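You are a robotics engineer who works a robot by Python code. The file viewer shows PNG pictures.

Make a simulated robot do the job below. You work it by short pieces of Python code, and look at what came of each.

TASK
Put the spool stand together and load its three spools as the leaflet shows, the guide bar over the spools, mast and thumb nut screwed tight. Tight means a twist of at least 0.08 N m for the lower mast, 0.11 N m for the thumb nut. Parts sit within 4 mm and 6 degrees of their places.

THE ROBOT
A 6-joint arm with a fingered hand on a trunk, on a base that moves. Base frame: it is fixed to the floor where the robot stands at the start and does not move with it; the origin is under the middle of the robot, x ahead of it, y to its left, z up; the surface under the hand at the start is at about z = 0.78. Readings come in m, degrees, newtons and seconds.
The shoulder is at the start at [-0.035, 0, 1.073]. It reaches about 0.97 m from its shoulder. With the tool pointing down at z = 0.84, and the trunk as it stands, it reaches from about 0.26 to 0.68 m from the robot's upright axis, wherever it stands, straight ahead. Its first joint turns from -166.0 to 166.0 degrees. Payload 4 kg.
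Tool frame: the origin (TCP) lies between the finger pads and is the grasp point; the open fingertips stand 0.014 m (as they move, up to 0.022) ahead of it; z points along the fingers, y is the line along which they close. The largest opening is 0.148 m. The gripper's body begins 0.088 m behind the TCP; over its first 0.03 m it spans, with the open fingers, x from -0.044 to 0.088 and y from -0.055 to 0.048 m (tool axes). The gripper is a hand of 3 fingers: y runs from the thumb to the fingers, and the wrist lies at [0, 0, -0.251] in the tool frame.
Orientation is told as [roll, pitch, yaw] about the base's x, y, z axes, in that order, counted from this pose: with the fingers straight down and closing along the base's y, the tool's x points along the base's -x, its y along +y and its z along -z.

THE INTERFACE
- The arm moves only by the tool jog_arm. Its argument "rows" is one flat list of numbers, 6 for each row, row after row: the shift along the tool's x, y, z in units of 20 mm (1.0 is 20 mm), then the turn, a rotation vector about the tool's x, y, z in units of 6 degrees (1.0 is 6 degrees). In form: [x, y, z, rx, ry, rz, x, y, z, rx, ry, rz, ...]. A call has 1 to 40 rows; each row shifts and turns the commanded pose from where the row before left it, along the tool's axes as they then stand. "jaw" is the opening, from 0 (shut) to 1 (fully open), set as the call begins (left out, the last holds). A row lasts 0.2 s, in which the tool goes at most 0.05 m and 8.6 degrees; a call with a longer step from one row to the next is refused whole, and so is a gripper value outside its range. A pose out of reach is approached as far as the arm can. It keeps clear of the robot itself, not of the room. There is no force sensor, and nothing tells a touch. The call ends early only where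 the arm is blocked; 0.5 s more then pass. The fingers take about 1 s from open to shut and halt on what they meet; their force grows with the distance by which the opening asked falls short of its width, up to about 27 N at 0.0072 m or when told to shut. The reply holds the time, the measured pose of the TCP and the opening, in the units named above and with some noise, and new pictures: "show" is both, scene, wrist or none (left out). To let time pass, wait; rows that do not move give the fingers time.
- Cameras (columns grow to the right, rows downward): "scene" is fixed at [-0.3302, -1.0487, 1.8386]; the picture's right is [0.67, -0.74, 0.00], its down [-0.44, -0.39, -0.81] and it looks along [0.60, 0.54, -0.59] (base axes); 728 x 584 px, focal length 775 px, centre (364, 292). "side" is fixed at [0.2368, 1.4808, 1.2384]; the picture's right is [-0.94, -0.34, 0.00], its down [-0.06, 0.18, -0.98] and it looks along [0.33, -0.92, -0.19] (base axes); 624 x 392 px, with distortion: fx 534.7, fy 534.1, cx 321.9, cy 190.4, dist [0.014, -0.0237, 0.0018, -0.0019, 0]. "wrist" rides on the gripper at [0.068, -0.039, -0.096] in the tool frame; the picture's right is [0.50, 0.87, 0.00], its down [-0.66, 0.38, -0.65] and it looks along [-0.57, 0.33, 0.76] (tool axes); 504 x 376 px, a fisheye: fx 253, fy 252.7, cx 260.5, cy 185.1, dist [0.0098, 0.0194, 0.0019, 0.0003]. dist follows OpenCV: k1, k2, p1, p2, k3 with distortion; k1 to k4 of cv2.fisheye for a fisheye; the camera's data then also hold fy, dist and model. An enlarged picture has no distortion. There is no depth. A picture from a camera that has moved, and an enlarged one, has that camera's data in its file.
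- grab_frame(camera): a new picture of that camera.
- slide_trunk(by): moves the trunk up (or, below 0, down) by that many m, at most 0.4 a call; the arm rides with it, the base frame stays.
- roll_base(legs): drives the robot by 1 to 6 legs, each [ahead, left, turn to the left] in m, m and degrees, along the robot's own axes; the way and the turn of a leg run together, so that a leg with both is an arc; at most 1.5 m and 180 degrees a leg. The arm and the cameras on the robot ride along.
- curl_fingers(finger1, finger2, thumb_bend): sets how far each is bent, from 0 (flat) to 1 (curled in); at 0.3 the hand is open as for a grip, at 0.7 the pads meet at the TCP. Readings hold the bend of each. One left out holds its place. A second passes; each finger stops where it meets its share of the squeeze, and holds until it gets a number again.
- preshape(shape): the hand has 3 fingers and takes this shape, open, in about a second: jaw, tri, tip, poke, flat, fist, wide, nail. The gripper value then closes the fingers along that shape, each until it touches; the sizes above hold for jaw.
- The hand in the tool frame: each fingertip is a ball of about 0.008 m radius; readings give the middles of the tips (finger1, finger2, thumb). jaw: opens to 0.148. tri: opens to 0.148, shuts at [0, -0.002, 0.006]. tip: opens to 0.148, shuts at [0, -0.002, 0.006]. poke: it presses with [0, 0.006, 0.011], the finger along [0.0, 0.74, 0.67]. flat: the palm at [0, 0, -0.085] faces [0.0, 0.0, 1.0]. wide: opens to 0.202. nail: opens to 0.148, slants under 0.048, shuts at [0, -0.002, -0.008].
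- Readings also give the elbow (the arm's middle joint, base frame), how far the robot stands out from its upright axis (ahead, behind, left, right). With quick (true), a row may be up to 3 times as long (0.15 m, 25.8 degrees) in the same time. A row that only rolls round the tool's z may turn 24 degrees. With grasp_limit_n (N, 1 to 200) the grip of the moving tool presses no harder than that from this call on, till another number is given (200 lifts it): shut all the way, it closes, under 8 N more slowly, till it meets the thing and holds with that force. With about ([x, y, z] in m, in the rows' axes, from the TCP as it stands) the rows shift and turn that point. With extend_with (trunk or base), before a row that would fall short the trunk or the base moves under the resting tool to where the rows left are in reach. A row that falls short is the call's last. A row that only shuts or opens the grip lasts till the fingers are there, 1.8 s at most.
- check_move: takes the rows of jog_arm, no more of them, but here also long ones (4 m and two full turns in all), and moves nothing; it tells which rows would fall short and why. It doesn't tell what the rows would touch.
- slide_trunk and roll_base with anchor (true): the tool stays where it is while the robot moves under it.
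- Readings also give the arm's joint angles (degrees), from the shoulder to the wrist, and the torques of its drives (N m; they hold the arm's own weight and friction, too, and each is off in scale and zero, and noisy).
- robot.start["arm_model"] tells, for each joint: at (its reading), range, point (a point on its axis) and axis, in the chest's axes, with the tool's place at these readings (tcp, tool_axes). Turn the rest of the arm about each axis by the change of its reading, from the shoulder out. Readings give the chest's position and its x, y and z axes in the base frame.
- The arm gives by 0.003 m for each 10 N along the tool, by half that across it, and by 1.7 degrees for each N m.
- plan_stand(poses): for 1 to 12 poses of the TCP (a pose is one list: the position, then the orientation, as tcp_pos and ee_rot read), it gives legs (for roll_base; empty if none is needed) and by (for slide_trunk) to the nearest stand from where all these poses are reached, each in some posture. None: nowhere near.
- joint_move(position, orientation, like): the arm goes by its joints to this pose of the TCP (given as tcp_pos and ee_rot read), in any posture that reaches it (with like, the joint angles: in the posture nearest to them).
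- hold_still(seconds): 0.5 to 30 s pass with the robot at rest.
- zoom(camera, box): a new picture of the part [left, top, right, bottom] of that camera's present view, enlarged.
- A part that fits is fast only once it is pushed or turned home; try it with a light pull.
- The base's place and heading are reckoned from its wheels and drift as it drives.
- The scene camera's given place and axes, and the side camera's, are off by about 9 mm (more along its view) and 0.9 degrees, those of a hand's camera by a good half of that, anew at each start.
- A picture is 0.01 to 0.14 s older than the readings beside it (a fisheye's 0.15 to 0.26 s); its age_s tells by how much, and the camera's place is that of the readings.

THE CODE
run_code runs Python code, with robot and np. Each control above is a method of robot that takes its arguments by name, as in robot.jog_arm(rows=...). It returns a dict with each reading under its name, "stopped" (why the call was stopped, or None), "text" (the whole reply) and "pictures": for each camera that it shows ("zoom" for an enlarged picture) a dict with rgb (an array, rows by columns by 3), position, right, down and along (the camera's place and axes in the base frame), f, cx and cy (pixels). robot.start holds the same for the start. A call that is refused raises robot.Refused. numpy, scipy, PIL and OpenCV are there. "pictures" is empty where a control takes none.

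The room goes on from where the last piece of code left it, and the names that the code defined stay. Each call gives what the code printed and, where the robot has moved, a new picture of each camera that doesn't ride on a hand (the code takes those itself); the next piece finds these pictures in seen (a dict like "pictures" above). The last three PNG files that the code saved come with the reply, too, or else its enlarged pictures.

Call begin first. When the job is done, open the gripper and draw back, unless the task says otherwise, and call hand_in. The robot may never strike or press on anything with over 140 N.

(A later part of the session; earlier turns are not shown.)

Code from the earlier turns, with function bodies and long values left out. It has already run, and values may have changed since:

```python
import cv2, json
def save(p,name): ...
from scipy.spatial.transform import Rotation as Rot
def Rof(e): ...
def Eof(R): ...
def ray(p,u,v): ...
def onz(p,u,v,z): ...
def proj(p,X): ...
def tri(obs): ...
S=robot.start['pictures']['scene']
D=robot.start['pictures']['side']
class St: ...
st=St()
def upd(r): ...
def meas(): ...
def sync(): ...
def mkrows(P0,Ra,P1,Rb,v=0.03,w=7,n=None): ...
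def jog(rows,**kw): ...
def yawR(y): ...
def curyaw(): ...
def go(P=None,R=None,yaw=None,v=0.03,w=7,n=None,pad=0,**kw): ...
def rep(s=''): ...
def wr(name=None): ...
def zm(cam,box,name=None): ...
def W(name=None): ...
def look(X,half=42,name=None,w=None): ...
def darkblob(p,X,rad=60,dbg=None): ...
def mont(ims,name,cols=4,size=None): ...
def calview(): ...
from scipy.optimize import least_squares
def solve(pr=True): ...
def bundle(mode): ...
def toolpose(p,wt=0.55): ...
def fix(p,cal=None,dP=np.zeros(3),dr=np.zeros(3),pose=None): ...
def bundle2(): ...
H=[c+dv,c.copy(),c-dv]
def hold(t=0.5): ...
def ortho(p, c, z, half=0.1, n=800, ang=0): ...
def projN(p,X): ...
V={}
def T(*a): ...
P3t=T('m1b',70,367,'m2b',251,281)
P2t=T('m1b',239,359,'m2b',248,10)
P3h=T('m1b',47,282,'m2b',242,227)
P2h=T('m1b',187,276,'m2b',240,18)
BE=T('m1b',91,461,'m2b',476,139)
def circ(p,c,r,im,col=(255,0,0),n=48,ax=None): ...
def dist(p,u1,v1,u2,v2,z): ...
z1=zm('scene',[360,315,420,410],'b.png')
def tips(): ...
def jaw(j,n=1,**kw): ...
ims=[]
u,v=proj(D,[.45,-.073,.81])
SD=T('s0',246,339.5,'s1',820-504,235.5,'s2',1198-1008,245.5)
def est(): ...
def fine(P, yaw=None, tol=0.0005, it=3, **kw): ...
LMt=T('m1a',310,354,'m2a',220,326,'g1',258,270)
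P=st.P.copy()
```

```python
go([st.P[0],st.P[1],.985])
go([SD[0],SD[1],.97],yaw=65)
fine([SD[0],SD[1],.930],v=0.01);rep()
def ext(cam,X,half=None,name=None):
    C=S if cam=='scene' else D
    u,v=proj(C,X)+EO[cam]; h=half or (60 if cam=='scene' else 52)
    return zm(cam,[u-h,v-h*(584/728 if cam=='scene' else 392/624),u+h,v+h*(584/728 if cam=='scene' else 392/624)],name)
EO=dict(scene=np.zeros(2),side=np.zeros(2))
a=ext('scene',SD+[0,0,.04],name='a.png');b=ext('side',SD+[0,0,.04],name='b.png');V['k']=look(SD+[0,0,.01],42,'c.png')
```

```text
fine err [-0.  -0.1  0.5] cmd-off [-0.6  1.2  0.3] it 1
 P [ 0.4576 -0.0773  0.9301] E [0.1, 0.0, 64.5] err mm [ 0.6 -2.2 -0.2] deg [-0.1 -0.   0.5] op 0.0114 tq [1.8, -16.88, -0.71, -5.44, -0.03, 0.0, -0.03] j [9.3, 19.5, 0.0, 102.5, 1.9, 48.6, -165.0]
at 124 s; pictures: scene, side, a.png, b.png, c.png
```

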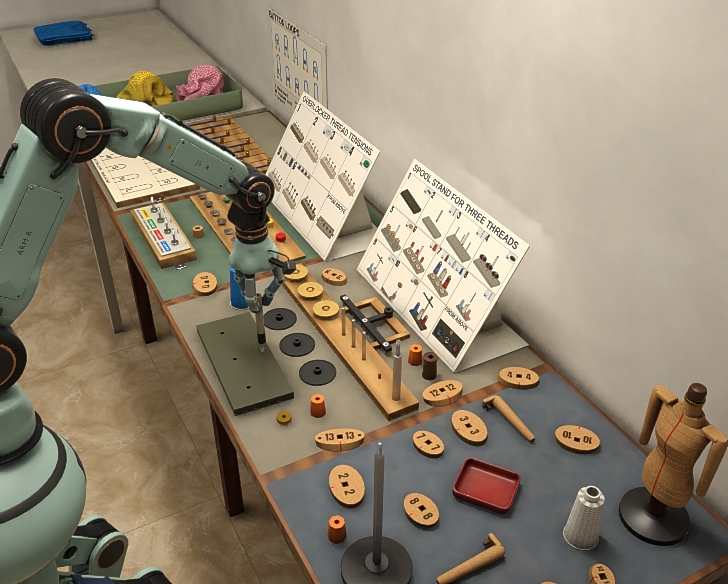

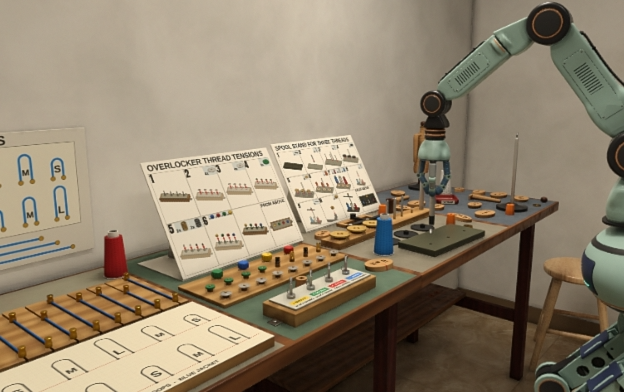

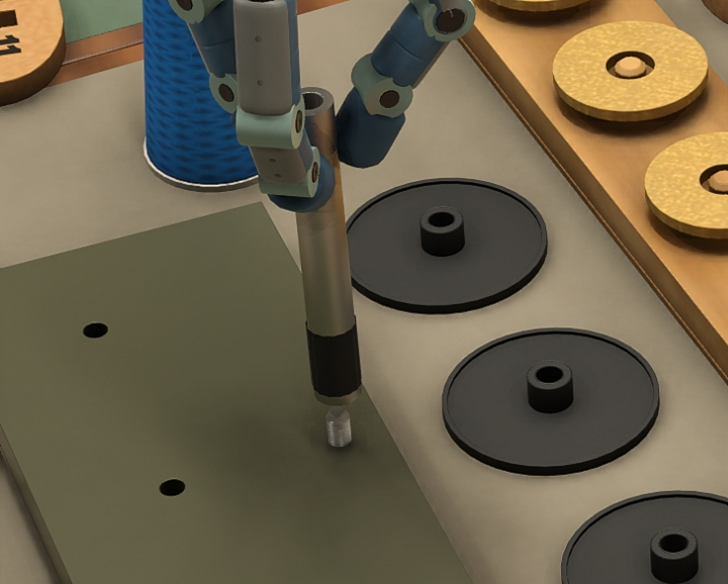

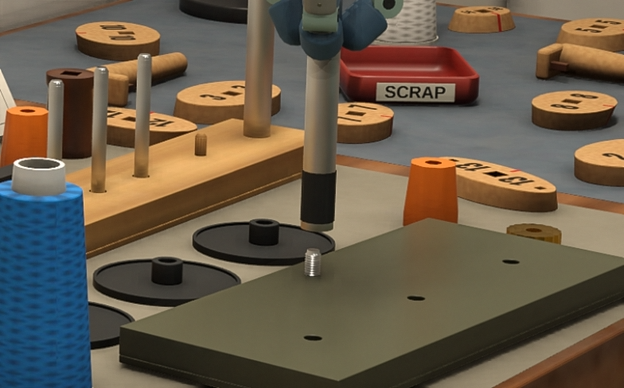

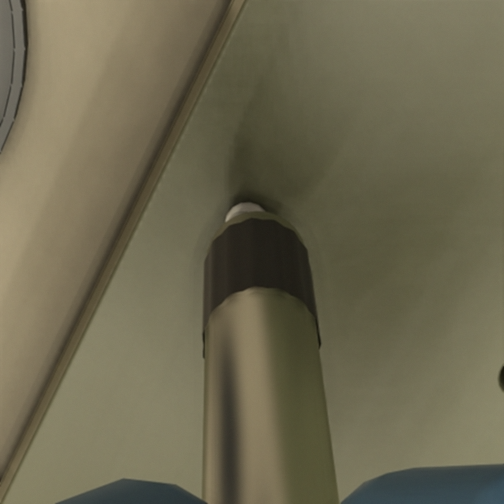

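```python
ECAL={}
def efix(p,cam,x=None):
    x=ECAL[cam] if x is None else x; p=p.get('raw',p);q=dict(p)
    C=np.array([p['right'],p['down'],p['along']]).T;U,_,Vt=np.linalg.svd(C);C=U@Vt
    q['position']=np.array(p['position'])+x[:3];q['right'],q['down'],q['along']=(Rot.from_rotvec(x[3:]).as_matrix()@C).T;q['raw']=p
    return q
P1t=onz(V['m1b'],409,353,P3t[2]);BM=onz(V['m1b'],346,452,BE[2])
ED={'scene':[(a,H[0],95,330),(a,H[1],172,487),(z1,P3t,204,106),(z1,P2t,139,31),(z1,LMt,306,96),(z1,P3h,203,271),(z1,BE,341,179),(z1,BM,209,31)],
 'side':[(b,H[0],313,338),(b,H[1],415,298),(b,H[2],511,262),(b,SD,313,250),(b,P3t,144,56),(b,P2t,101,67),(b,P1t,56,81),(b,P3h,142,176),(b,P2h,99,191)]}
def ecal():
  for cam in ED:
    f=lambda x:np.r_[np.concatenate([(proj(efix(p,cam,x),X)-[u,v])/1.5 for p,X,u,v in ED[cam]]),x[:3]/.012,x[3:]/.015]
    s=least_squares(f,np.zeros(6),x_scale=.001);ECAL[cam]=s.x;print(cam,s.x,np.round(s.fun[:-6]*1.5,1))
ecal()
def ext(cam,X,half=None,name=None):
    C=efix(S if cam=='scene' else D,cam)
    u,v=proj(C,X); h=half or (60 if cam=='scene' else 52);k=(584/728 if cam=='scene' else 392/624)
    return efix(zm(cam,[u-h,v-h*k,u+h,v+h*k],name),cam)
def crop(p,X,hw,hh=None,k=3):
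    # enlarged crop as a new picture
    hh=hh or hw;u,v=proj(p,X);x0,y0=int(round(u-hw)),int(round(v-hh))
    M=np.array([[k,0,-k*x0+(k-1)/2],[0,k,-k*y0+(k-1)/2]],float)
    q=dict(p);q['rgb']=cv2.warpAffine(np.asarray(p['rgb']).astype(np.uint8),M,(2*hw*k,2*hh*k),flags=cv2.INTER_CUBIC)
    q['f']=p['f']*k;q['cx']=(p['cx']-x0)*k+(k-1)/2;q['cy']=(p['cy']-y0)*k+(k-1)/2
    if 'fy' in p:q['fy']=p['fy']*k
    return q
def cyl(p,A,B,r,im=None,col=(255,0,0),r2=None):
    # outline of a cylinder from A to B
    im=np.asarray(p['rgb']).copy() if im is None else im
    A=np.array(A,float);B=np.array(B,float);ax=(B-A)/np.linalg.norm(B-A);r2=r if r2 is None else r2
    n=np.cross(ax,(A+B)/2-p['position']);n/=np.linalg.norm(n);M=np.array([n,np.cross(ax,n),ax]).T
    circ(p,A,r,im,col,ax=M);circ(p,B,r2,im,col,ax=M)
    for s_ in(-1,1):
        uv=projN(p,[A+s_*r*n,B+s_*r2*n]);cv2.polylines(im,[np.round(uv*16).astype(np.int32)],False,col,1,cv2.LINE_AA,4)
    return im
Z=np.array([0,0,1.])
P,R=est();ims=[]
for p in(efix(a,'scene'),efix(b,'side')):
    q=crop(p,SD+Z*.05,60,170 if p['f']>4000 else 150,k=3)
    im=cyl(q,SD,SD-Z*.014,.004,col=(0,255,0));cyl(q,P+R@[0,0,-.013],P+R@[0,0,.108],.008,im);ims.append(im)
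q=V['k'];im=cyl(q,SD,SD-Z*.014,.004,col=(0,255,0));cyl(q,P+R@[0,0,-.013],P+R@[0,0,.108],.008,im);ims.append(im)
mont(ims,'a.png')
```

```text
scene [ 0.0074  0.0102  0.0048 -0.0042 -0.0009 -0.0081] [-0.1 -0.6  0.4  0.   1.2  0.4  0.7  1.  -1.4 -2.1  1.   2.8 -1.4 -0.5 -0.3 -1. ]
side [ 0.0034 -0.0058  0.0093  0.0125  0.01    0.0018] [-1.   0.5  0.5  0.2 -0.3 -0.8  0.6 -1.9  1.2 -2.   0.9  1.1  1.1  0.1 -1.8  2.4 -1.2  0.5]
at 124 s; pictures: a.png
```

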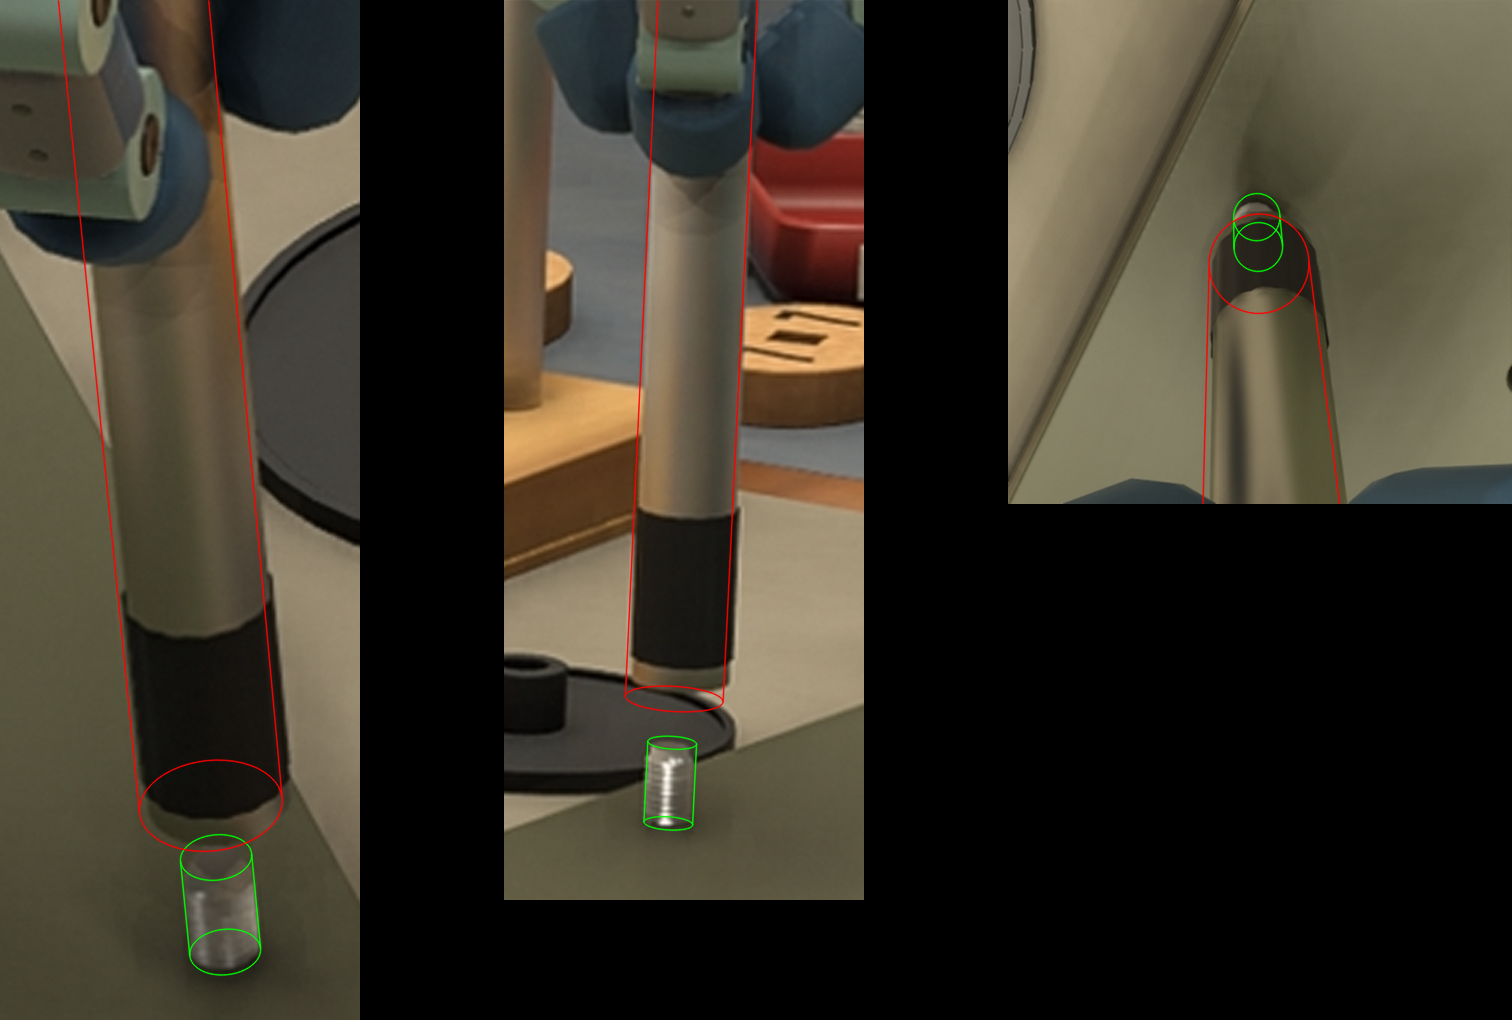

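```python
def chk(A,B,r,refs=(),name='a.png',c=None,k=4,hw=45,hh=70,wrist=True):
    ims=[];c=np.array(B) if c is None else c
    for cam in('scene','side'):
        p=ext(cam,c);s_=1 if cam=='scene' else 0.75
        q=crop(p,c,int(hw*s_),int(hh*s_),k=k if cam=='scene' else k+1);V['c_'+cam]=q
        im=cyl(q,A,B,r)
        for a_,b_,r_ in refs: cyl(q,a_,b_,r_,im,col=(0,255,0))
        ims.append(im)
    if wrist:
        q=look(c,40);V['c_w']=q;im=cyl(q,A,B,r)
        for a_,b_,r_ in refs: cyl(q,a_,b_,r_,im,col=(0,255,0))
        ims.append(im)
    mont(ims,name)
go(st.P+[.0012,.0015,-.007],v=.004);hold();rep()
P,R=est();print(P)
b_=np.array([SD[0],SD[1],P[2]-.106])
chk(b_+Z*.12,b_,.008,[(SD,SD-Z*.014,.004)])
```

```text
P [ 0.4593 -0.0758  0.9251] E [0.1, 0.1, 64.5] err mm [ 1.1 -2.2  1.8] deg [-0.1  0.1  0.5] op 0.0114 tq [1.66, -16.75, -0.77, -5.33, -0.03, -0.08, -0.04] j [9.0, 20.2, 0.0, 102.6, 1.9, 47.8, -164.7]
[ 0.4591 -0.0746  0.9248]
at 125 s; pictures: scene, side, a.png
```

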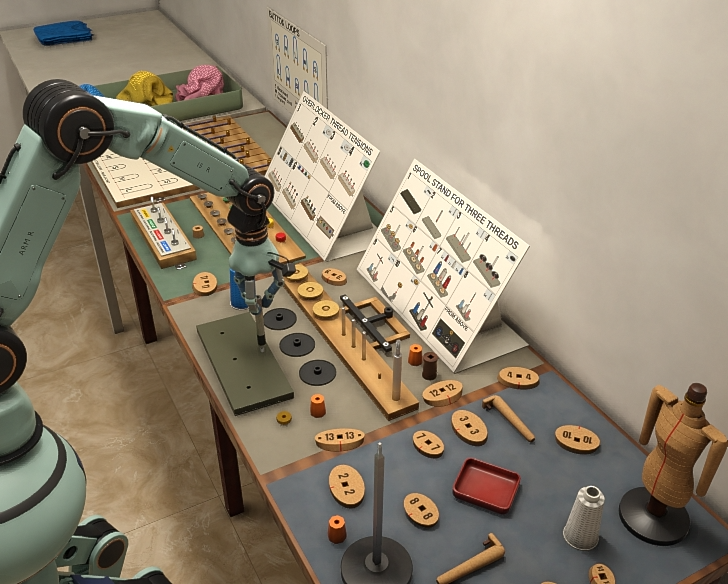

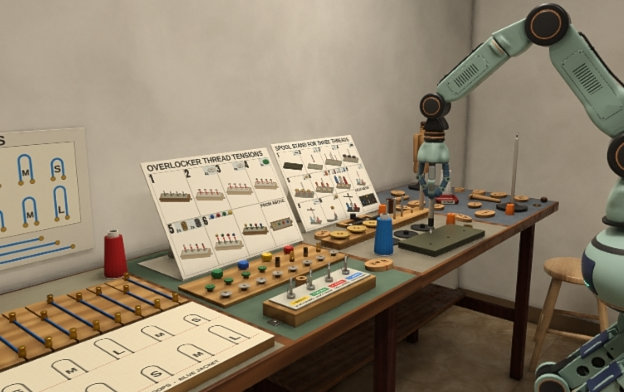

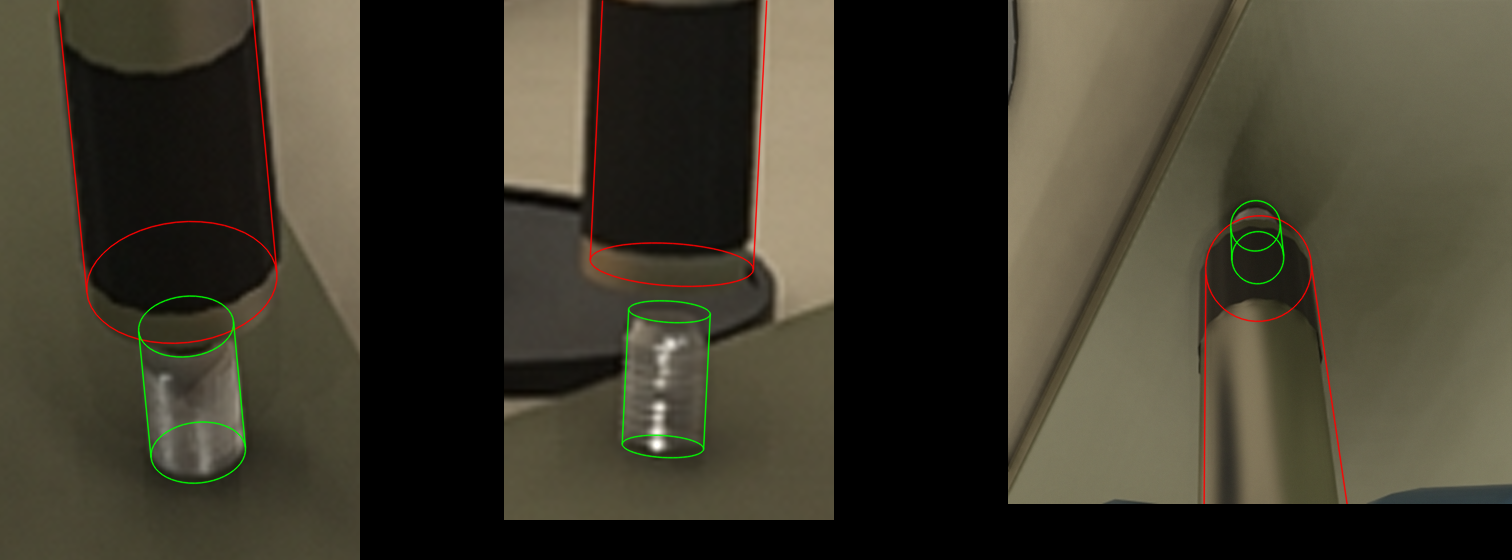

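```python
AM=robot.start['arm_model']
def jac(r=None):
    r=r or st.r
    q=np.radians(np.array(r['joint angles'])-AM['at']);Rr=np.eye(3);t=np.zeros(3);ax=[];pt=[]
    for i in range(7):
        a=np.array(AM['axis'][i],float);p=np.array(AM['point'][i],float)
        ax.append(Rr@a);pt.append(Rr@p+t)
        if np.linalg.norm(a)>0:
            Ri=Rot.from_rotvec(a/np.linalg.norm(a)*q[i]).as_matrix();t=Rr@(p-Ri@p)+t;Rr=Rr@Ri
    tcp=Rr@AM['tcp']+t;C=np.array(r['chest axes']).T
    J=np.array([np.r_[C@np.cross(a,tcp-p),C@a] for a,p in zip(ax,pt)]).T
    return J,C@tcp+r['chest position']
def tq(n=3):
    L=[]
    for i in range(n): L.append(hold(0.5)['joint torques'])
    return np.mean(L,0)
def force(t,t0):
    J,_=jac();sd=np.array([.06,.1,1e3,.07,.012,.02,.012])
    A=J.T[:,:3]/sd[:,None];F=np.linalg.lstsq(A[[0,1,3]],((t-t0)/sd)[[0,1,3]],rcond=None)[0]
    return -F   # force on the tool
print(jac()[1],st.r['tcp_pos'])
def press(step,n,fmax=6,t0=None,k=2):
    for i in range(n):
        go(st.P+np.array([0,0,-step]));t=tq(k)
        if t0 is None: t0=t
        F=force(t,t0);P=est()[0]
        print('cmd z %.4f'%st.P[2],'P',P,'lag %.1f'%((P[2]-st.P[2])*1e3),'F',np.round(F,1),'dT',np.round((t-t0)[4:],2),'op',st.r['opening'])
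        if F[2]>fmax: break
    return t0
t0=press(.0015,8,fmax=6)
P,R=est();b_=np.array([SD[0],SD[1],P[2]-.106])
chk(b_+Z*.12,b_,.008,[(SD,SD-Z*.014,.004)])
```

```text
[ 0.4584 -0.0755  0.9222] [0.4593, -0.0758, 0.9251]
cmd z 0.9218 P [ 0.4594 -0.0754  0.9221] lag 0.3 F [-0. -0. -0.] dT [0. 0. 0.] op 0.0114
cmd z 0.9203 P [ 0.459  -0.0741  0.9198] lag -0.5 F [-0.  -0.1 -0. ] dT [0. 0. 0.] op 0.0114
cmd z 0.9188 P [ 0.4593 -0.0746  0.9191] lag 0.3 F [ 0.1  0.2 -0.1] dT [ 0.02  0.02 -0.01] op 0.0114
cmd z 0.9173 P [ 0.4591 -0.0742  0.9175] lag 0.2 F [ 0.4  0.  -0.5] dT [ 0.02 -0.   -0.  ] op 0.0114
cmd z 0.9158 P [ 0.46   -0.0743  0.9165] lag 0.7 F [ 0.3 -0.1 -0.3] dT [ 0.01  0.01 -0.02] op 0.0114
cmd z 0.9143 P [ 0.4601 -0.0748  0.9161] lag 1.8 F [ 0.3 -0.  -0.4] dT [ 0. -0.  0.] op 0.0114
cmd z 0.9128 P [ 0.4597 -0.0745  0.9135] lag 0.7 F [ 0.4  0.  -0.5] dT [ 0.01 -0.01 -0.  ] op 0.0114
cmd z 0.9113 P [ 0.4582 -0.0742  0.9118] lag 0.5 F [-1.8 -1.9 -1.3] dT [ 0.4  -0.44 -0.02] op 0.0114
at 137 s; pictures: scene, side, a.png
```

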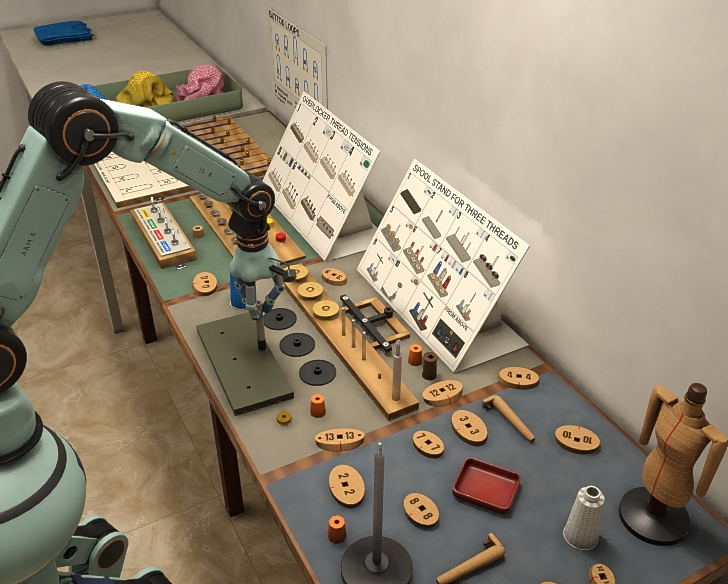

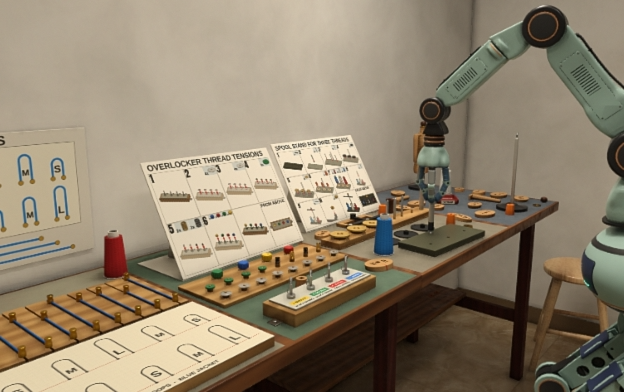

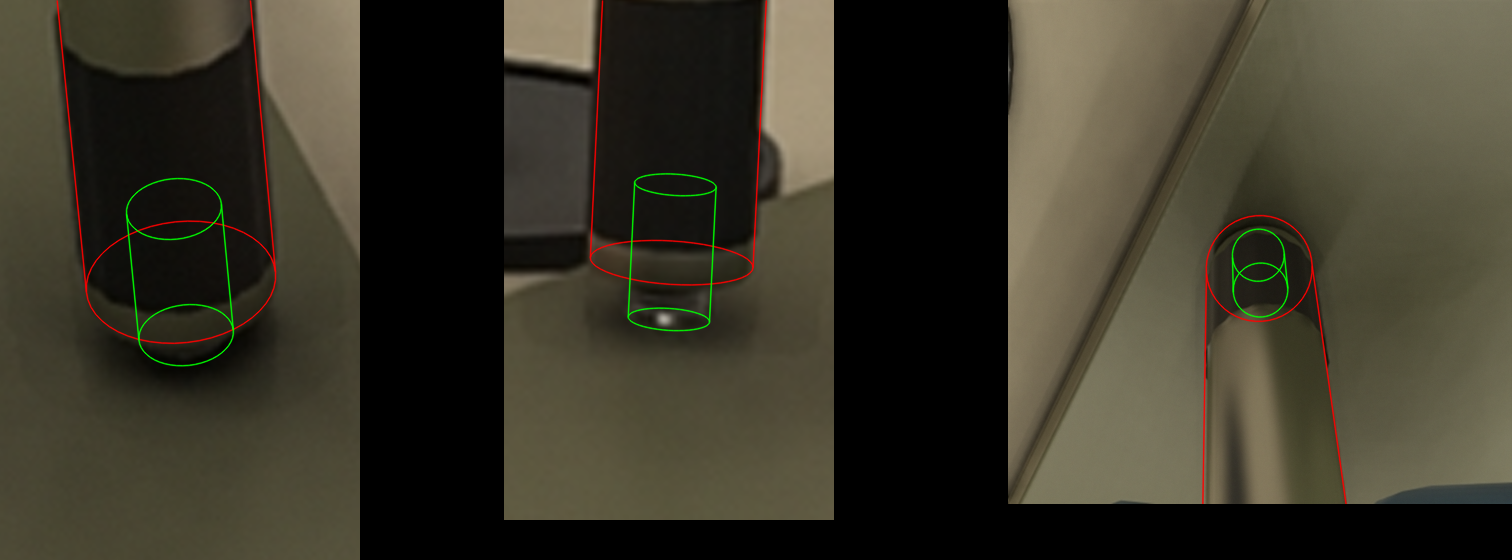

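```python
def show(t0,k=2,s=''):
    t=tq(k);F=force(t,t0);P=est()[0]
    print(s,'cmd',st.P,'P',P,'yaw %.1f'%curyaw(),'F',np.round(F,1),'dT',np.round((t-t0)[4:],3),'op',st.r['opening']);return t,F
go(st.P+[-.001,-.0012,0]);show(t0)
go(st.P+[0,0,-.001]);show(t0)
def turn(deg,dz=0,step=10):
    n=int(np.ceil(abs(deg)/step));return jog([[0,0,dz/n/.02,0,0,deg/n/6]]*n)
for i in range(3):
    turn(30,0.0001);show(t0)
P,R=est();b_=np.array([SD[0],SD[1],P[2]-.106])
chk(b_+Z*.12,b_,.008,[(SD,SD-Z*.014,.004)])
```

```text
cmd [ 0.4572 -0.0748  0.9113] P [ 0.4579 -0.0754  0.912 ] yaw 65.8 F [ 1.4  1.1 -2.2] dT [-0.23   0.13  -0.005] op 0.0114
 cmd [ 0.4572 -0.0748  0.9103] P [ 0.4579 -0.0752  0.9118] yaw 65.8 F [ 0.6  0.5 -0. ] dT [-0.095  0.02  -0.03 ] op 0.0113
 cmd [ 0.4572 -0.0748  0.9102] P [ 0.4592 -0.0767  0.9113] yaw 36.3 F [1.  0.4 1.4] dT [-0.09   0.24  -0.025] op 0.0114
 cmd [ 0.4572 -0.0748  0.9101] P [ 0.459  -0.0764  0.9111] yaw 5.7 F [ 1.1 -0.8  0.7] dT [ 0.145  0.2   -0.015] op 0.0114
 cmd [ 0.4572 -0.0748  0.91  ] P [ 0.4582 -0.0769  0.911 ] yaw -24.1 F [ 1.6 -2.1  0.9] dT [ 0.385  0.465 -0.01 ] op 0.0111
at 146 s; pictures: scene, side, a.png
```

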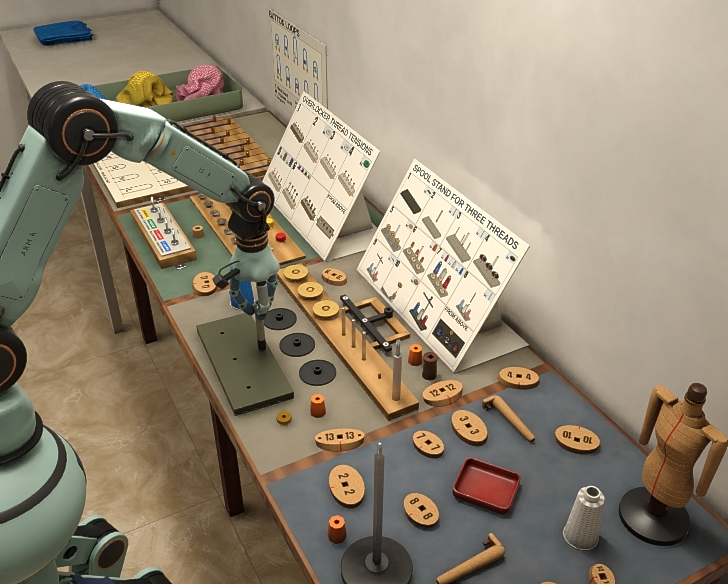

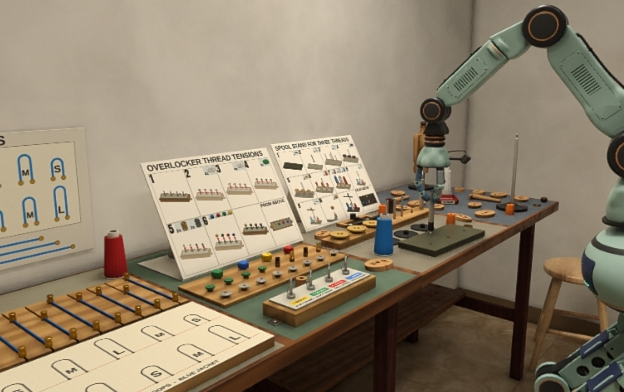

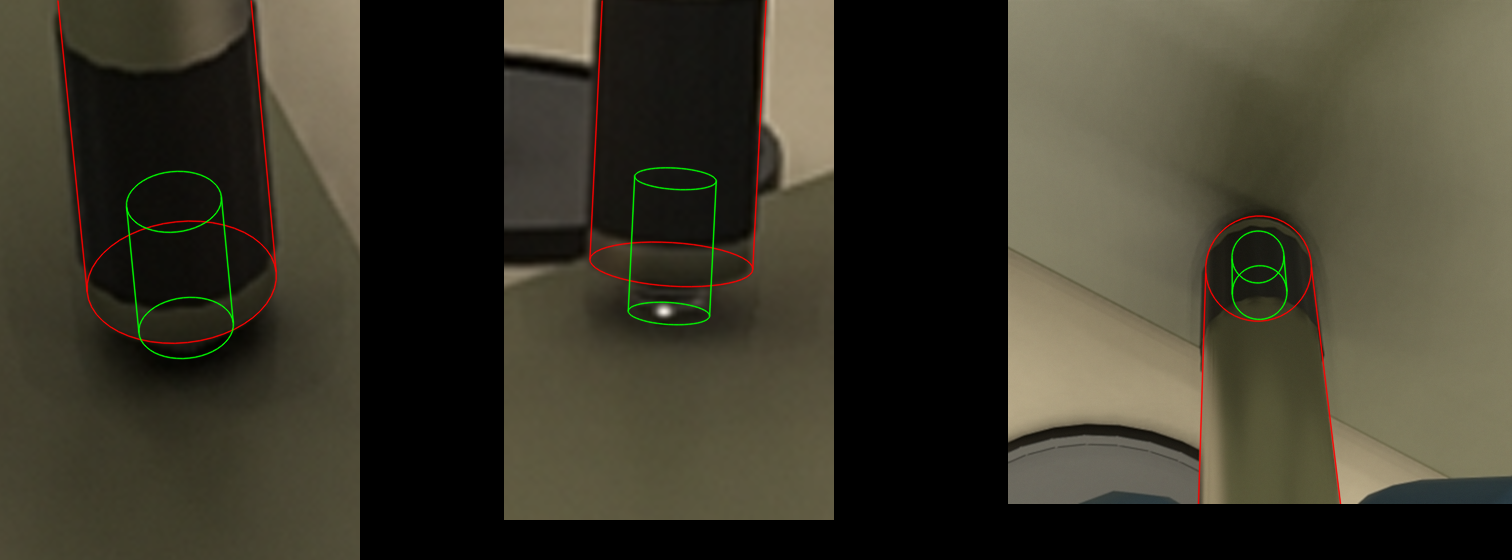

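```python
def force(t,t0):
    J,_=jac();sd=np.array([.08,.15,1e3,.08,.04,.04]);i=[0,1,3,4,5]
    A=J.T[:6,:3]/sd[:,None];return -np.linalg.lstsq(A[i],((t-t0)[:6]/sd)[i],rcond=None)[0]
def gap(X,name=None,k=8):
    p=ext('side',X);q=crop(p,X,22,22,k=k)
    return q
def screw(t0,step=30,dz=0.0001,tmax=0.1,j7max=168,fz=1.5,verbose=True):
    while st.r['joint angles'][6]<j7max-3:
        d=min(step,j7max-st.r['joint angles'][6]);turn(d,dz*d/30)
        t,F=show(t0,1)
        if t[6]-t0[6]>tmax: return True
        c=np.clip(np.array([F[0]/4,F[1]/4,(F[2]-fz)/6]),-.8,.8)*1e-3
        st.pend=c; go(st.P+c)
    return False
G=[gap(SD-Z*.008)]
go(st.P+[.0004,-.0006,0])
screw(t0,tmax=.06)
G.append(gap(SD-Z*.008));mont(G,'a.png');rep()
```

```text
cmd [ 0.4576 -0.0754  0.9099] P [ 0.4575 -0.0763  0.9109] yaw -53.9 F [-0.5 -0.4  0.7] dT [ 0.11  -0.12  -0.035] op 0.0111
 cmd [ 0.4575 -0.0755  0.9097] P [ 0.4571 -0.0765  0.9112] yaw -84.1 F [-0.6 -0.4  1.1] dT [ 0.14  -0.17  -0.025] op 0.0111
 cmd [ 0.4573 -0.0756  0.9095] P [ 0.457  -0.0769  0.9108] yaw -114.2 F [-2.1 -0.7  0.7] dT [ 0.27  -0.53  -0.035] op 0.0112
 cmd [ 0.4568 -0.0758  0.9093] P [ 0.4569 -0.0768  0.9113] yaw -144.2 F [-2.3  2.4  1. ] dT [-0.31  -0.72   0.005] op 0.0112
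 cmd [ 0.4562 -0.0752  0.9091] P [ 0.4568 -0.0763  0.9107] yaw -173.6 F [0.1 0.5 0.8] dT [-0.04  -0.04  -0.035] op 0.0112
 cmd [ 0.4563 -0.0751  0.9089] P [ 0.4572 -0.0763  0.9108] yaw -204.2 F [-0.3  4.1  1.1] dT [-0.66  -0.29  -0.005] op 0.0112
 cmd [ 0.4562 -0.0743  0.9087] P [ 0.4568 -0.0754  0.9109] yaw -233.6 F [2.4 2.1 0.7] dT [-0.47   0.45   0.005] op 0.0115
 cmd [ 0.4568 -0.0738  0.9085] P [ 0.4571 -0.0751  0.9103] yaw -263.6 F [ 2.7 -0.8  0.9] dT [-0.03   0.66  -0.015] op 0.0117
 cmd [ 0.4575 -0.0739  0.9083] P [ 0.4579 -0.0749  0.9109] yaw -267.0 F [ 0.5 -0.   1.1] dT [ 0.     0.1   -0.035] op 0.0117
 P [ 0.4581 -0.0749  0.9107] E [0.0, -0.1, 91.5] err mm [ 0.5 -0.9  2.4] deg [-0.  -0.1 -0.1] op 0.0117 tq [1.74, -16.69, -0.66, -4.59, -0.03, 0.11, -0.03] j [9.2, 21.3, 0.0, 103.4, 2.4, 45.9, 167.8]
at 162 s; pictures: scene, side, a.png
```

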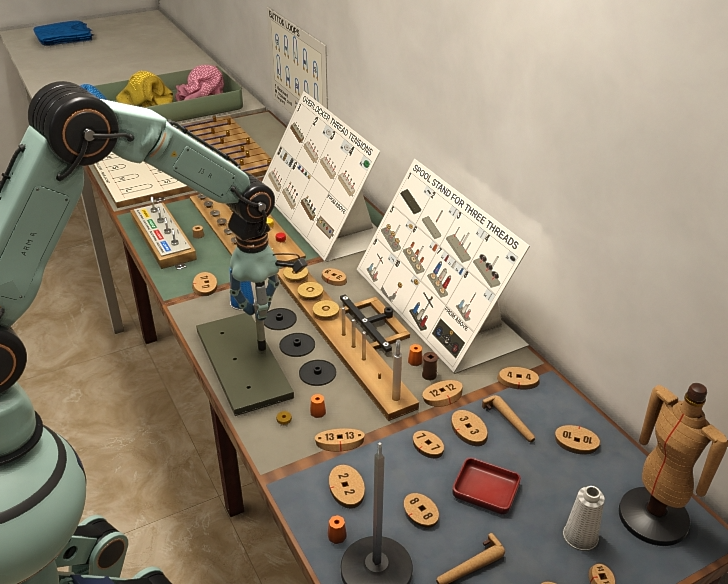

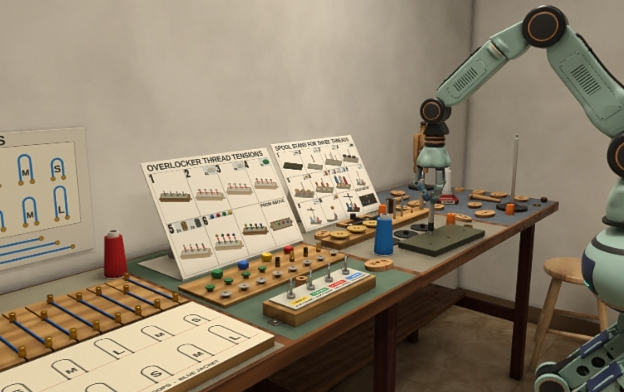

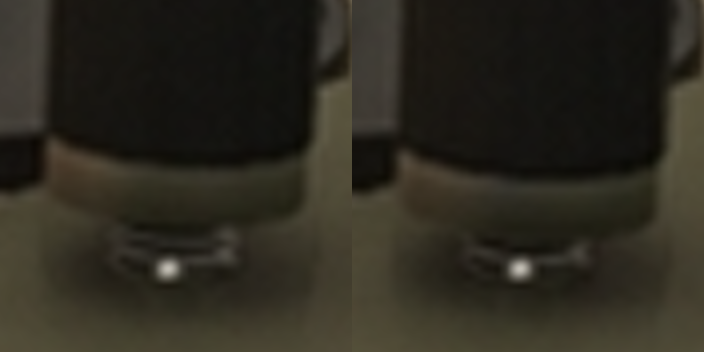

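```python
def rewind(C,open_=0.25,lim=12,j7=-168):
    jaw(open_,3)
    d=j7-st.r['joint angles'][6];turn(d,0,step=22)
    fine(C+Z*.001);go(st.P-Z*.001);t0=tq(3)
    jaw(0,4,grasp_limit_n=lim);show(t0,1,'grip')
    return t0
t0=rewind(np.array([SD[0],SD[1],.908]))
screw(t0,step=42,tmax=.06,fz=0.5)
G.append(gap(SD-Z*.008));mont(G,'a.png');rep()
```

```text
fine err [0.  0.  0.5] cmd-off [-0.8  1.6 -1.1] it 1
grip cmd [ 0.4567 -0.0748  0.9069] P [ 0.4574 -0.0754  0.908 ] yaw 68.4 F [-0.3  1.3 -0.1] dT [-0.233 -0.14  -0.023] op 0.0129
 cmd [ 0.4567 -0.0748  0.9068] P [ 0.4579 -0.0754  0.9081] yaw 26.3 F [-0.   3.1 -2.8] dT [-0.523 -0.13  -0.013] op 0.0122
 cmd [ 0.4567 -0.074   0.9061] P [ 0.4579 -0.0757  0.9077] yaw -15.6 F [ 2.1  1.9 -1.1] dT [-0.403  0.45   0.017] op 0.0122
 cmd [ 0.4573 -0.0735  0.9057] P [ 0.4594 -0.0759  0.9076] yaw -58.1 F [ 2.3 -2.3 -3. ] dT [0.337 0.69  0.027] op 0.0126
 cmd [ 0.4578 -0.0741  0.905 ] P [ 0.4587 -0.0775  0.9074] yaw -100.2 F [ 1.9 -2.5  0.8] dT [0.437 0.61  0.007] op 0.0123
 cmd [ 0.4583 -0.0747  0.9049] P [ 0.4584 -0.0773  0.9071] yaw -141.8 F [-1.3 -2.2  2.5] dT [ 0.447 -0.22   0.007] op 0.0123
 cmd [ 0.458  -0.0752  0.9051] P [ 0.4579 -0.0771  0.9078] yaw -183.7 F [-2.4 -2.3  0.3] dT [ 0.557 -0.46   0.027] op 0.0128
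 cmd [ 0.4574 -0.0758  0.9049] P [ 0.4558 -0.0771  0.907 ] yaw -225.5 F [-0.8  0.8 -0.7] dT [-0.103 -0.22  -0.023] op 0.0129
 cmd [ 0.4572 -0.0756  0.9046] P [ 0.457  -0.076   0.9064] yaw -267.8 F [-2.4  2.9  0.4] dT [-0.443 -0.73   0.017] op 0.0123
 P [ 0.4569 -0.0767  0.9059] E [-0.2, 0.0, 90.9] err mm [ 0.3 -1.8  1.4] deg [0.2 0.  0.3] op 0.0127 tq [3.06, -17.02, -0.7, -5.18, -0.47, -0.26, -0.05] j [9.3, 21.3, 0.0, 104.0, 2.2, 45.0, 168.4]
at 195 s; pictures: scene, side, a.png
```

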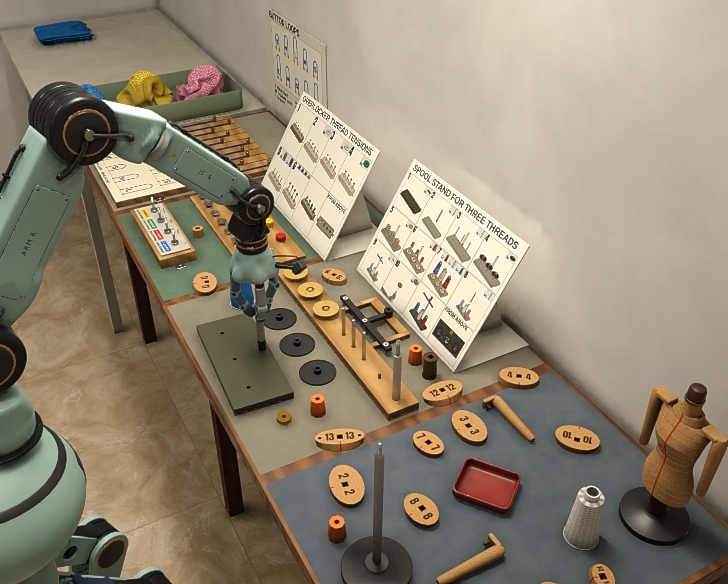

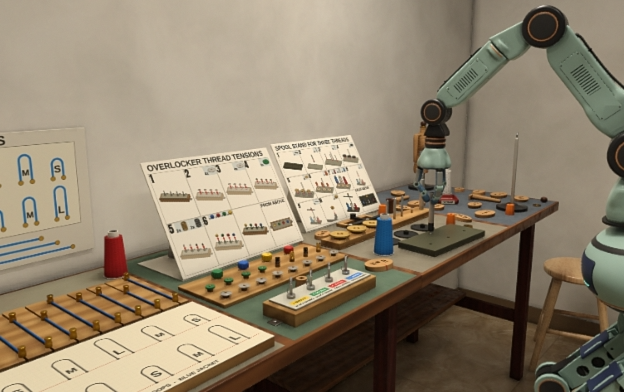

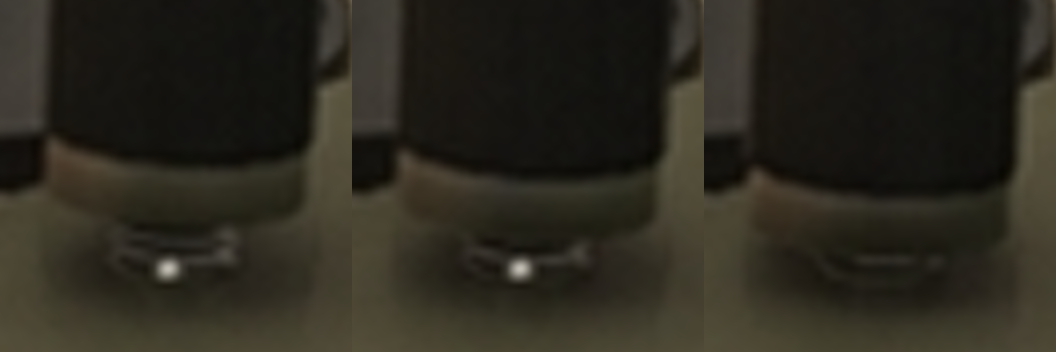

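```python
GC=np.array([.0005,-.001,0])
def turn(deg,dz=0,step=10):
    n=int(np.ceil(abs(deg)/step));Rs=Rot.from_rotvec([0,0,np.radians(deg/n)]).as_matrix();sh=(GC-Rs@GC)/.02
    return jog([[sh[0],sh[1],dz/n/.02,0,0,deg/n/6]]*n)
def rewind(C,open_=0.25,lim=12,j7=-168):
    jaw(open_,3)
    d=j7-st.r['joint angles'][6];turn(d,0,step=8)
    fine(C-st.R@GC+Z*.001);go(st.P-Z*.001);t0=tq(3)
    jaw(0,4,grasp_limit_n=lim);show(t0,1,'grip')
    return t0
for k in range(2):
    t0=rewind(np.array([SD[0],SD[1],.907-k*.001]))
    done=screw(t0,step=42 if k==0 else 24,tmax=.05,fz=0.0)
    G.append(gap(SD-Z*.008))
    if done: break
mont(G[-4:],'a.png');rep()
```

```text
fine err [ 0.5 -1.3 -0.3] cmd-off [-0.5  2.  -1.7] it 2
grip cmd [ 0.4563 -0.0735  0.9053] P [ 0.4562 -0.0742  0.9057] yaw 68.2 F [ 1.8  1.8 -2.7] dT [-0.383  0.383  0.01 ] op 0.0136
 cmd [ 0.4571 -0.0732  0.9051] P [ 0.4581 -0.0749  0.9066] yaw 26.6 F [ 2.6  2.5 -5.9] dT [-0.513  0.553  0.03 ] op 0.0136
 cmd [ 0.4585 -0.0729  0.9042] P [ 0.4589 -0.0746  0.9059] yaw -15.2 F [ 2.6  1.  -3.5] dT [-0.263  0.593 -0.01 ] op 0.0134
 cmd [ 0.4595 -0.0734  0.9034] P [ 0.4597 -0.0758  0.9063] yaw -57.8 F [ 1.7 -2.7 -3.2] dT [0.487 0.553 0.01 ] op 0.0133
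 cmd [ 0.4597 -0.0748  0.9028] P [ 0.4601 -0.0785  0.9062] yaw -99.5 F [-1.8 -2.1 -0.2] dT [ 0.457 -0.377  0.03 ] op 0.0134
 cmd [ 0.4585 -0.0758  0.9026] P [ 0.4584 -0.0785  0.9055] yaw -142.0 F [-1.9 -2.8  0.2] dT [ 0.587 -0.357  0.02 ] op 0.0126
 cmd [ 0.4573 -0.0763  0.9025] P [ 0.4563 -0.0784  0.9058] yaw -183.8 F [-2.8 -1.4  0.2] dT [ 0.377 -0.657  0.01 ] op 0.0135
 cmd [ 0.4561 -0.0761  0.9024] P [ 0.4554 -0.0763  0.905 ] yaw -225.7 F [-2.2  2.2 -0.2] dT [-0.293 -0.647  0.04 ] op 0.0133
 cmd [ 0.4556 -0.0747  0.9022] P [ 0.4554 -0.0745  0.9052] yaw -267.0 F [ 0.6  2.8 -2.3] dT [-0.513  0.043  0.02 ] op 0.0127
fine err [ 0.2 -0.2 -0.5] cmd-off [-1.1  0.7 -3.6] it 2
grip cmd [ 0.4558 -0.0749  0.9024] P [ 0.4569 -0.0741  0.9061] yaw 68.3 F [-0.6  0.9 -1. ] dT [-0.163 -0.19  -0.017] op 0.0142
 cmd [ 0.4562 -0.0746  0.9023] P [ 0.4566 -0.0751  0.9063] yaw 44.4 F [ 1.4  2.1 -2.4] dT [-0.433  0.28   0.013] op 0.0139
 cmd [ 0.457  -0.0741  0.9019] P [ 0.4574 -0.0752  0.9057] yaw 20.8 F [-0.6  2.4  0.1] dT [-0.333 -0.25  -0.047] op 0.0141
 cmd [ 0.4573 -0.0736  0.9018] P [ 0.4583 -0.0754  0.905 ] yaw -3.3 F [ 1.1  0.8 -0. ] dT [-0.163  0.28  -0.027] op 0.0145
 cmd [ 0.4579 -0.0737  0.9017] P [ 0.4589 -0.0754  0.9048] yaw -27.4 F [ 1.3  0.1 -0.3] dT [-0.023  0.32  -0.027] op 0.0144
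 cmd [ 0.4584 -0.0741  0.9016] P [ 0.4591 -0.0755  0.9053] yaw -51.5 F [ 0.5 -0.8 -0.4] dT [ 0.127  0.15  -0.037] op 0.0136
 cmd [ 0.4585 -0.0748  0.9014] P [ 0.4599 -0.0769  0.9049] yaw -75.5 F [ 0.5 -0.6 -0.9] dT [ 0.117  0.17  -0.027] op 0.0135
 cmd [ 0.4585 -0.0754  0.9012] P [ 0.4587 -0.0777  0.9055] yaw -99.5 F [-0.1  0.1 -2.9] dT [-0.013  0.02  -0.007] op 0.0142
 cmd [ 0.4581 -0.0756  0.9006] P [ 0.4589 -0.0778  0.9051] yaw -123.5 F [ 0.4 -1.9  0.4] dT [ 0.357  0.19  -0.017] op 0.0142
 cmd [ 0.4577 -0.0762  0.9006] P [ 0.4574 -0.0781  0.9043] yaw -147.1 F [-1.  -2.6 -0.2] dT [ 0.457 -0.11   0.023] op 0.0143
 cmd [ 0.457  -0.0768  0.9005] P [ 0.4569 -0.0779  0.9042] yaw -171.3 F [-0.5 -0.1 -0.2] dT [ 0.097 -0.12  -0.037] op 0.0142
 cmd [ 0.4565 -0.0766  0.9004] P [ 0.4562 -0.0782  0.9047] yaw -195.6 F [-3.5  0.5 -0.4] dT [ 0.107 -0.92   0.003] op 0.0143
 cmd [ 0.4554 -0.0761  0.9003] P [ 0.4558 -0.0767  0.9061] yaw -219.2 F [-0.2  0.9 -0.2] dT [-0.133 -0.1   -0.027] op 0.0142
 cmd [ 0.4553 -0.0754  0.9002] P [ 0.4564 -0.0758  0.9049] yaw -243.1 F [-0.2  0.9 -0.1] dT [-0.133 -0.09  -0.037] op 0.0142
 cmd [ 0.4553 -0.0748  0.9001] P [ 0.4558 -0.075   0.9043] yaw -267.2 F [0.2 1.1 0.2] dT [-0.163  0.    -0.047] op 0.0142
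 P [ 0.4567 -0.0761  0.9044] E [-0.1, 0.0, 91.2] err mm [ 1.3 -1.6  4.3] deg [0.1 0.  0.3] op 0.0142 tq [2.32, -16.92, -0.65, -4.86, -0.19, -0.01, -0.04] j [9.2, 21.5, 0.0, 104.1, 2.4, 44.8, 168.0]
at 280 s; pictures: scene, side, a.png
```

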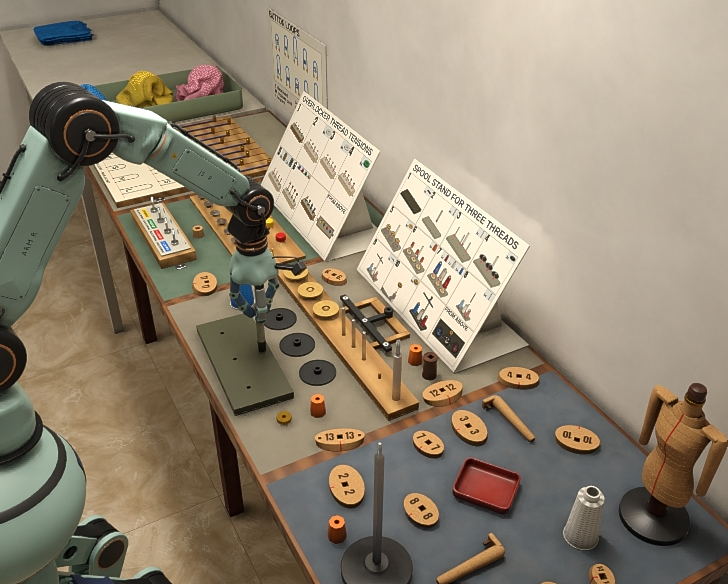

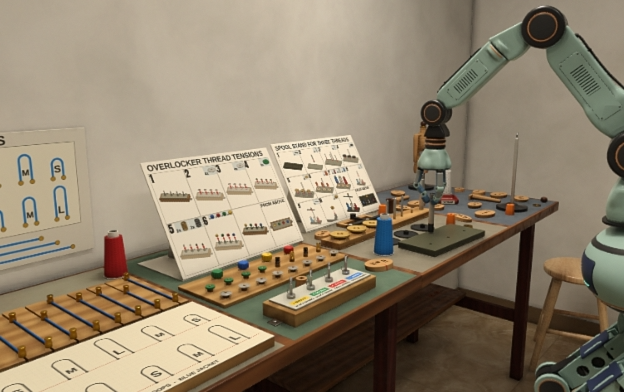

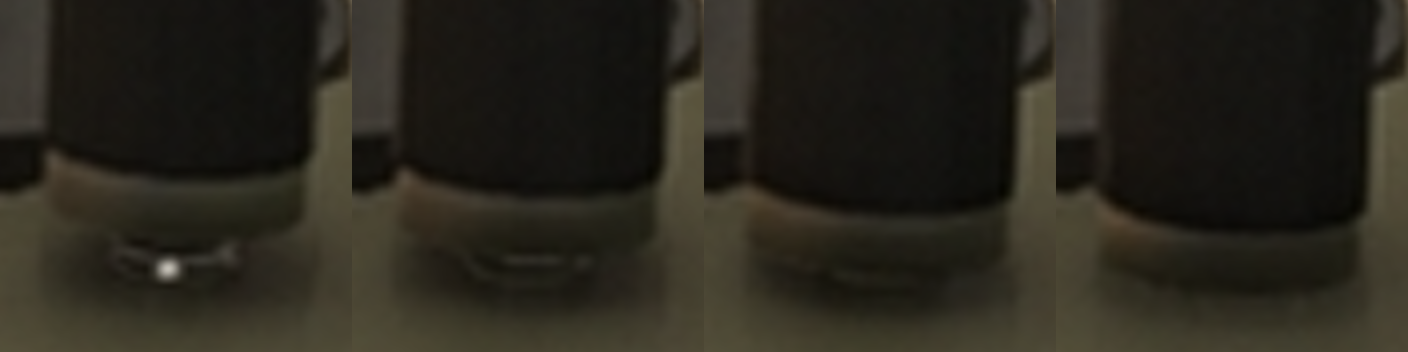

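```python
GC=np.array([.0003,-.0017,0])
t0=rewind(np.array([SD[0],SD[1],.904]),lim=20)
print(t0)
done=screw(t0,step=12,tmax=.06,fz=0.0)
G.append(gap(SD-Z*.008));mont(G[-4:],'a.png');rep();print(done)
```

```text
fine err [ 0.   0.6 -0.1] cmd-off [-1.4  0.9 -4.7] it 2
grip cmd [ 0.4547 -0.0745  0.8993] P [ 0.456  -0.0769  0.9036] yaw 68.3 F [-1.  -1.4 -1.3] dT [ 0.277 -0.163  0.033] op 0.013
[  1.81   -17.0867  -0.7     -4.8     -0.0267  -0.0167  -0.0333]
 cmd [ 0.455  -0.0742  0.8993] P [ 0.4561 -0.0766  0.9039] yaw 56.4 F [-0.4 -0.7 -2.8] dT [ 0.107 -0.033 -0.017] op 0.0131
 cmd [ 0.4551 -0.0742  0.8988] P [ 0.4555 -0.076   0.9038] yaw 44.4 F [-0.2  0.1 -2.8] dT [-0.033 -0.013 -0.017] op 0.0131
 cmd [ 0.4554 -0.074   0.8983] P [ 0.4558 -0.0755  0.9041] yaw 32.6 F [-0.7 -0.4 -2.6] dT [ 0.077 -0.123  0.003] op 0.0133
 cmd [ 0.4556 -0.074   0.8978] P [ 0.4554 -0.0755  0.9037] yaw 20.8 F [0.1 0.4 0.2] dT [-0.083  0.027  0.003] op 0.0134
 cmd [ 0.456  -0.0739  0.8978] P [ 0.457  -0.0746  0.9035] yaw 8.6 F [-0.1  0.5  0.5] dT [-0.143  0.037 -0.017] op 0.0131
 cmd [ 0.4563 -0.0738  0.8978] P [ 0.4559 -0.074   0.9023] yaw -3.3 F [-0.3  0.2  0.5] dT [-0.023 -0.043 -0.007] op 0.0125
 cmd [ 0.4566 -0.0739  0.8979] P [ 0.4566 -0.074   0.9021] yaw -15.4 F [-1.6  2.   0.1] dT [-0.293 -0.493 -0.017] op 0.013
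 cmd [ 0.4565 -0.0736  0.8979] P [ 0.4565 -0.0739  0.903 ] yaw -27.5 F [ 0.4  0.6 -0.4] dT [-0.063  0.117  0.013] op 0.0133
 cmd [ 0.4568 -0.0737  0.8978] P [ 0.4584 -0.0739  0.9028] yaw -39.6 F [-1.1  2.2 -0.4] dT [-0.293 -0.363  0.063] op 0.0124
 P [ 0.4586 -0.0752  0.9025] E [-0.2, 0.0, -40.9] err mm [ 1.8 -1.5  4.7] deg [0.2 0.  0.4] op 0.0124 tq [2.95, -17.45, -0.72, -5.63, -0.32, -0.38, 0.03] j [8.9, 21.9, 0.0, 103.6, 1.9, 44.9, -59.3]
True
at 317 s; pictures: scene, side, a.png
```

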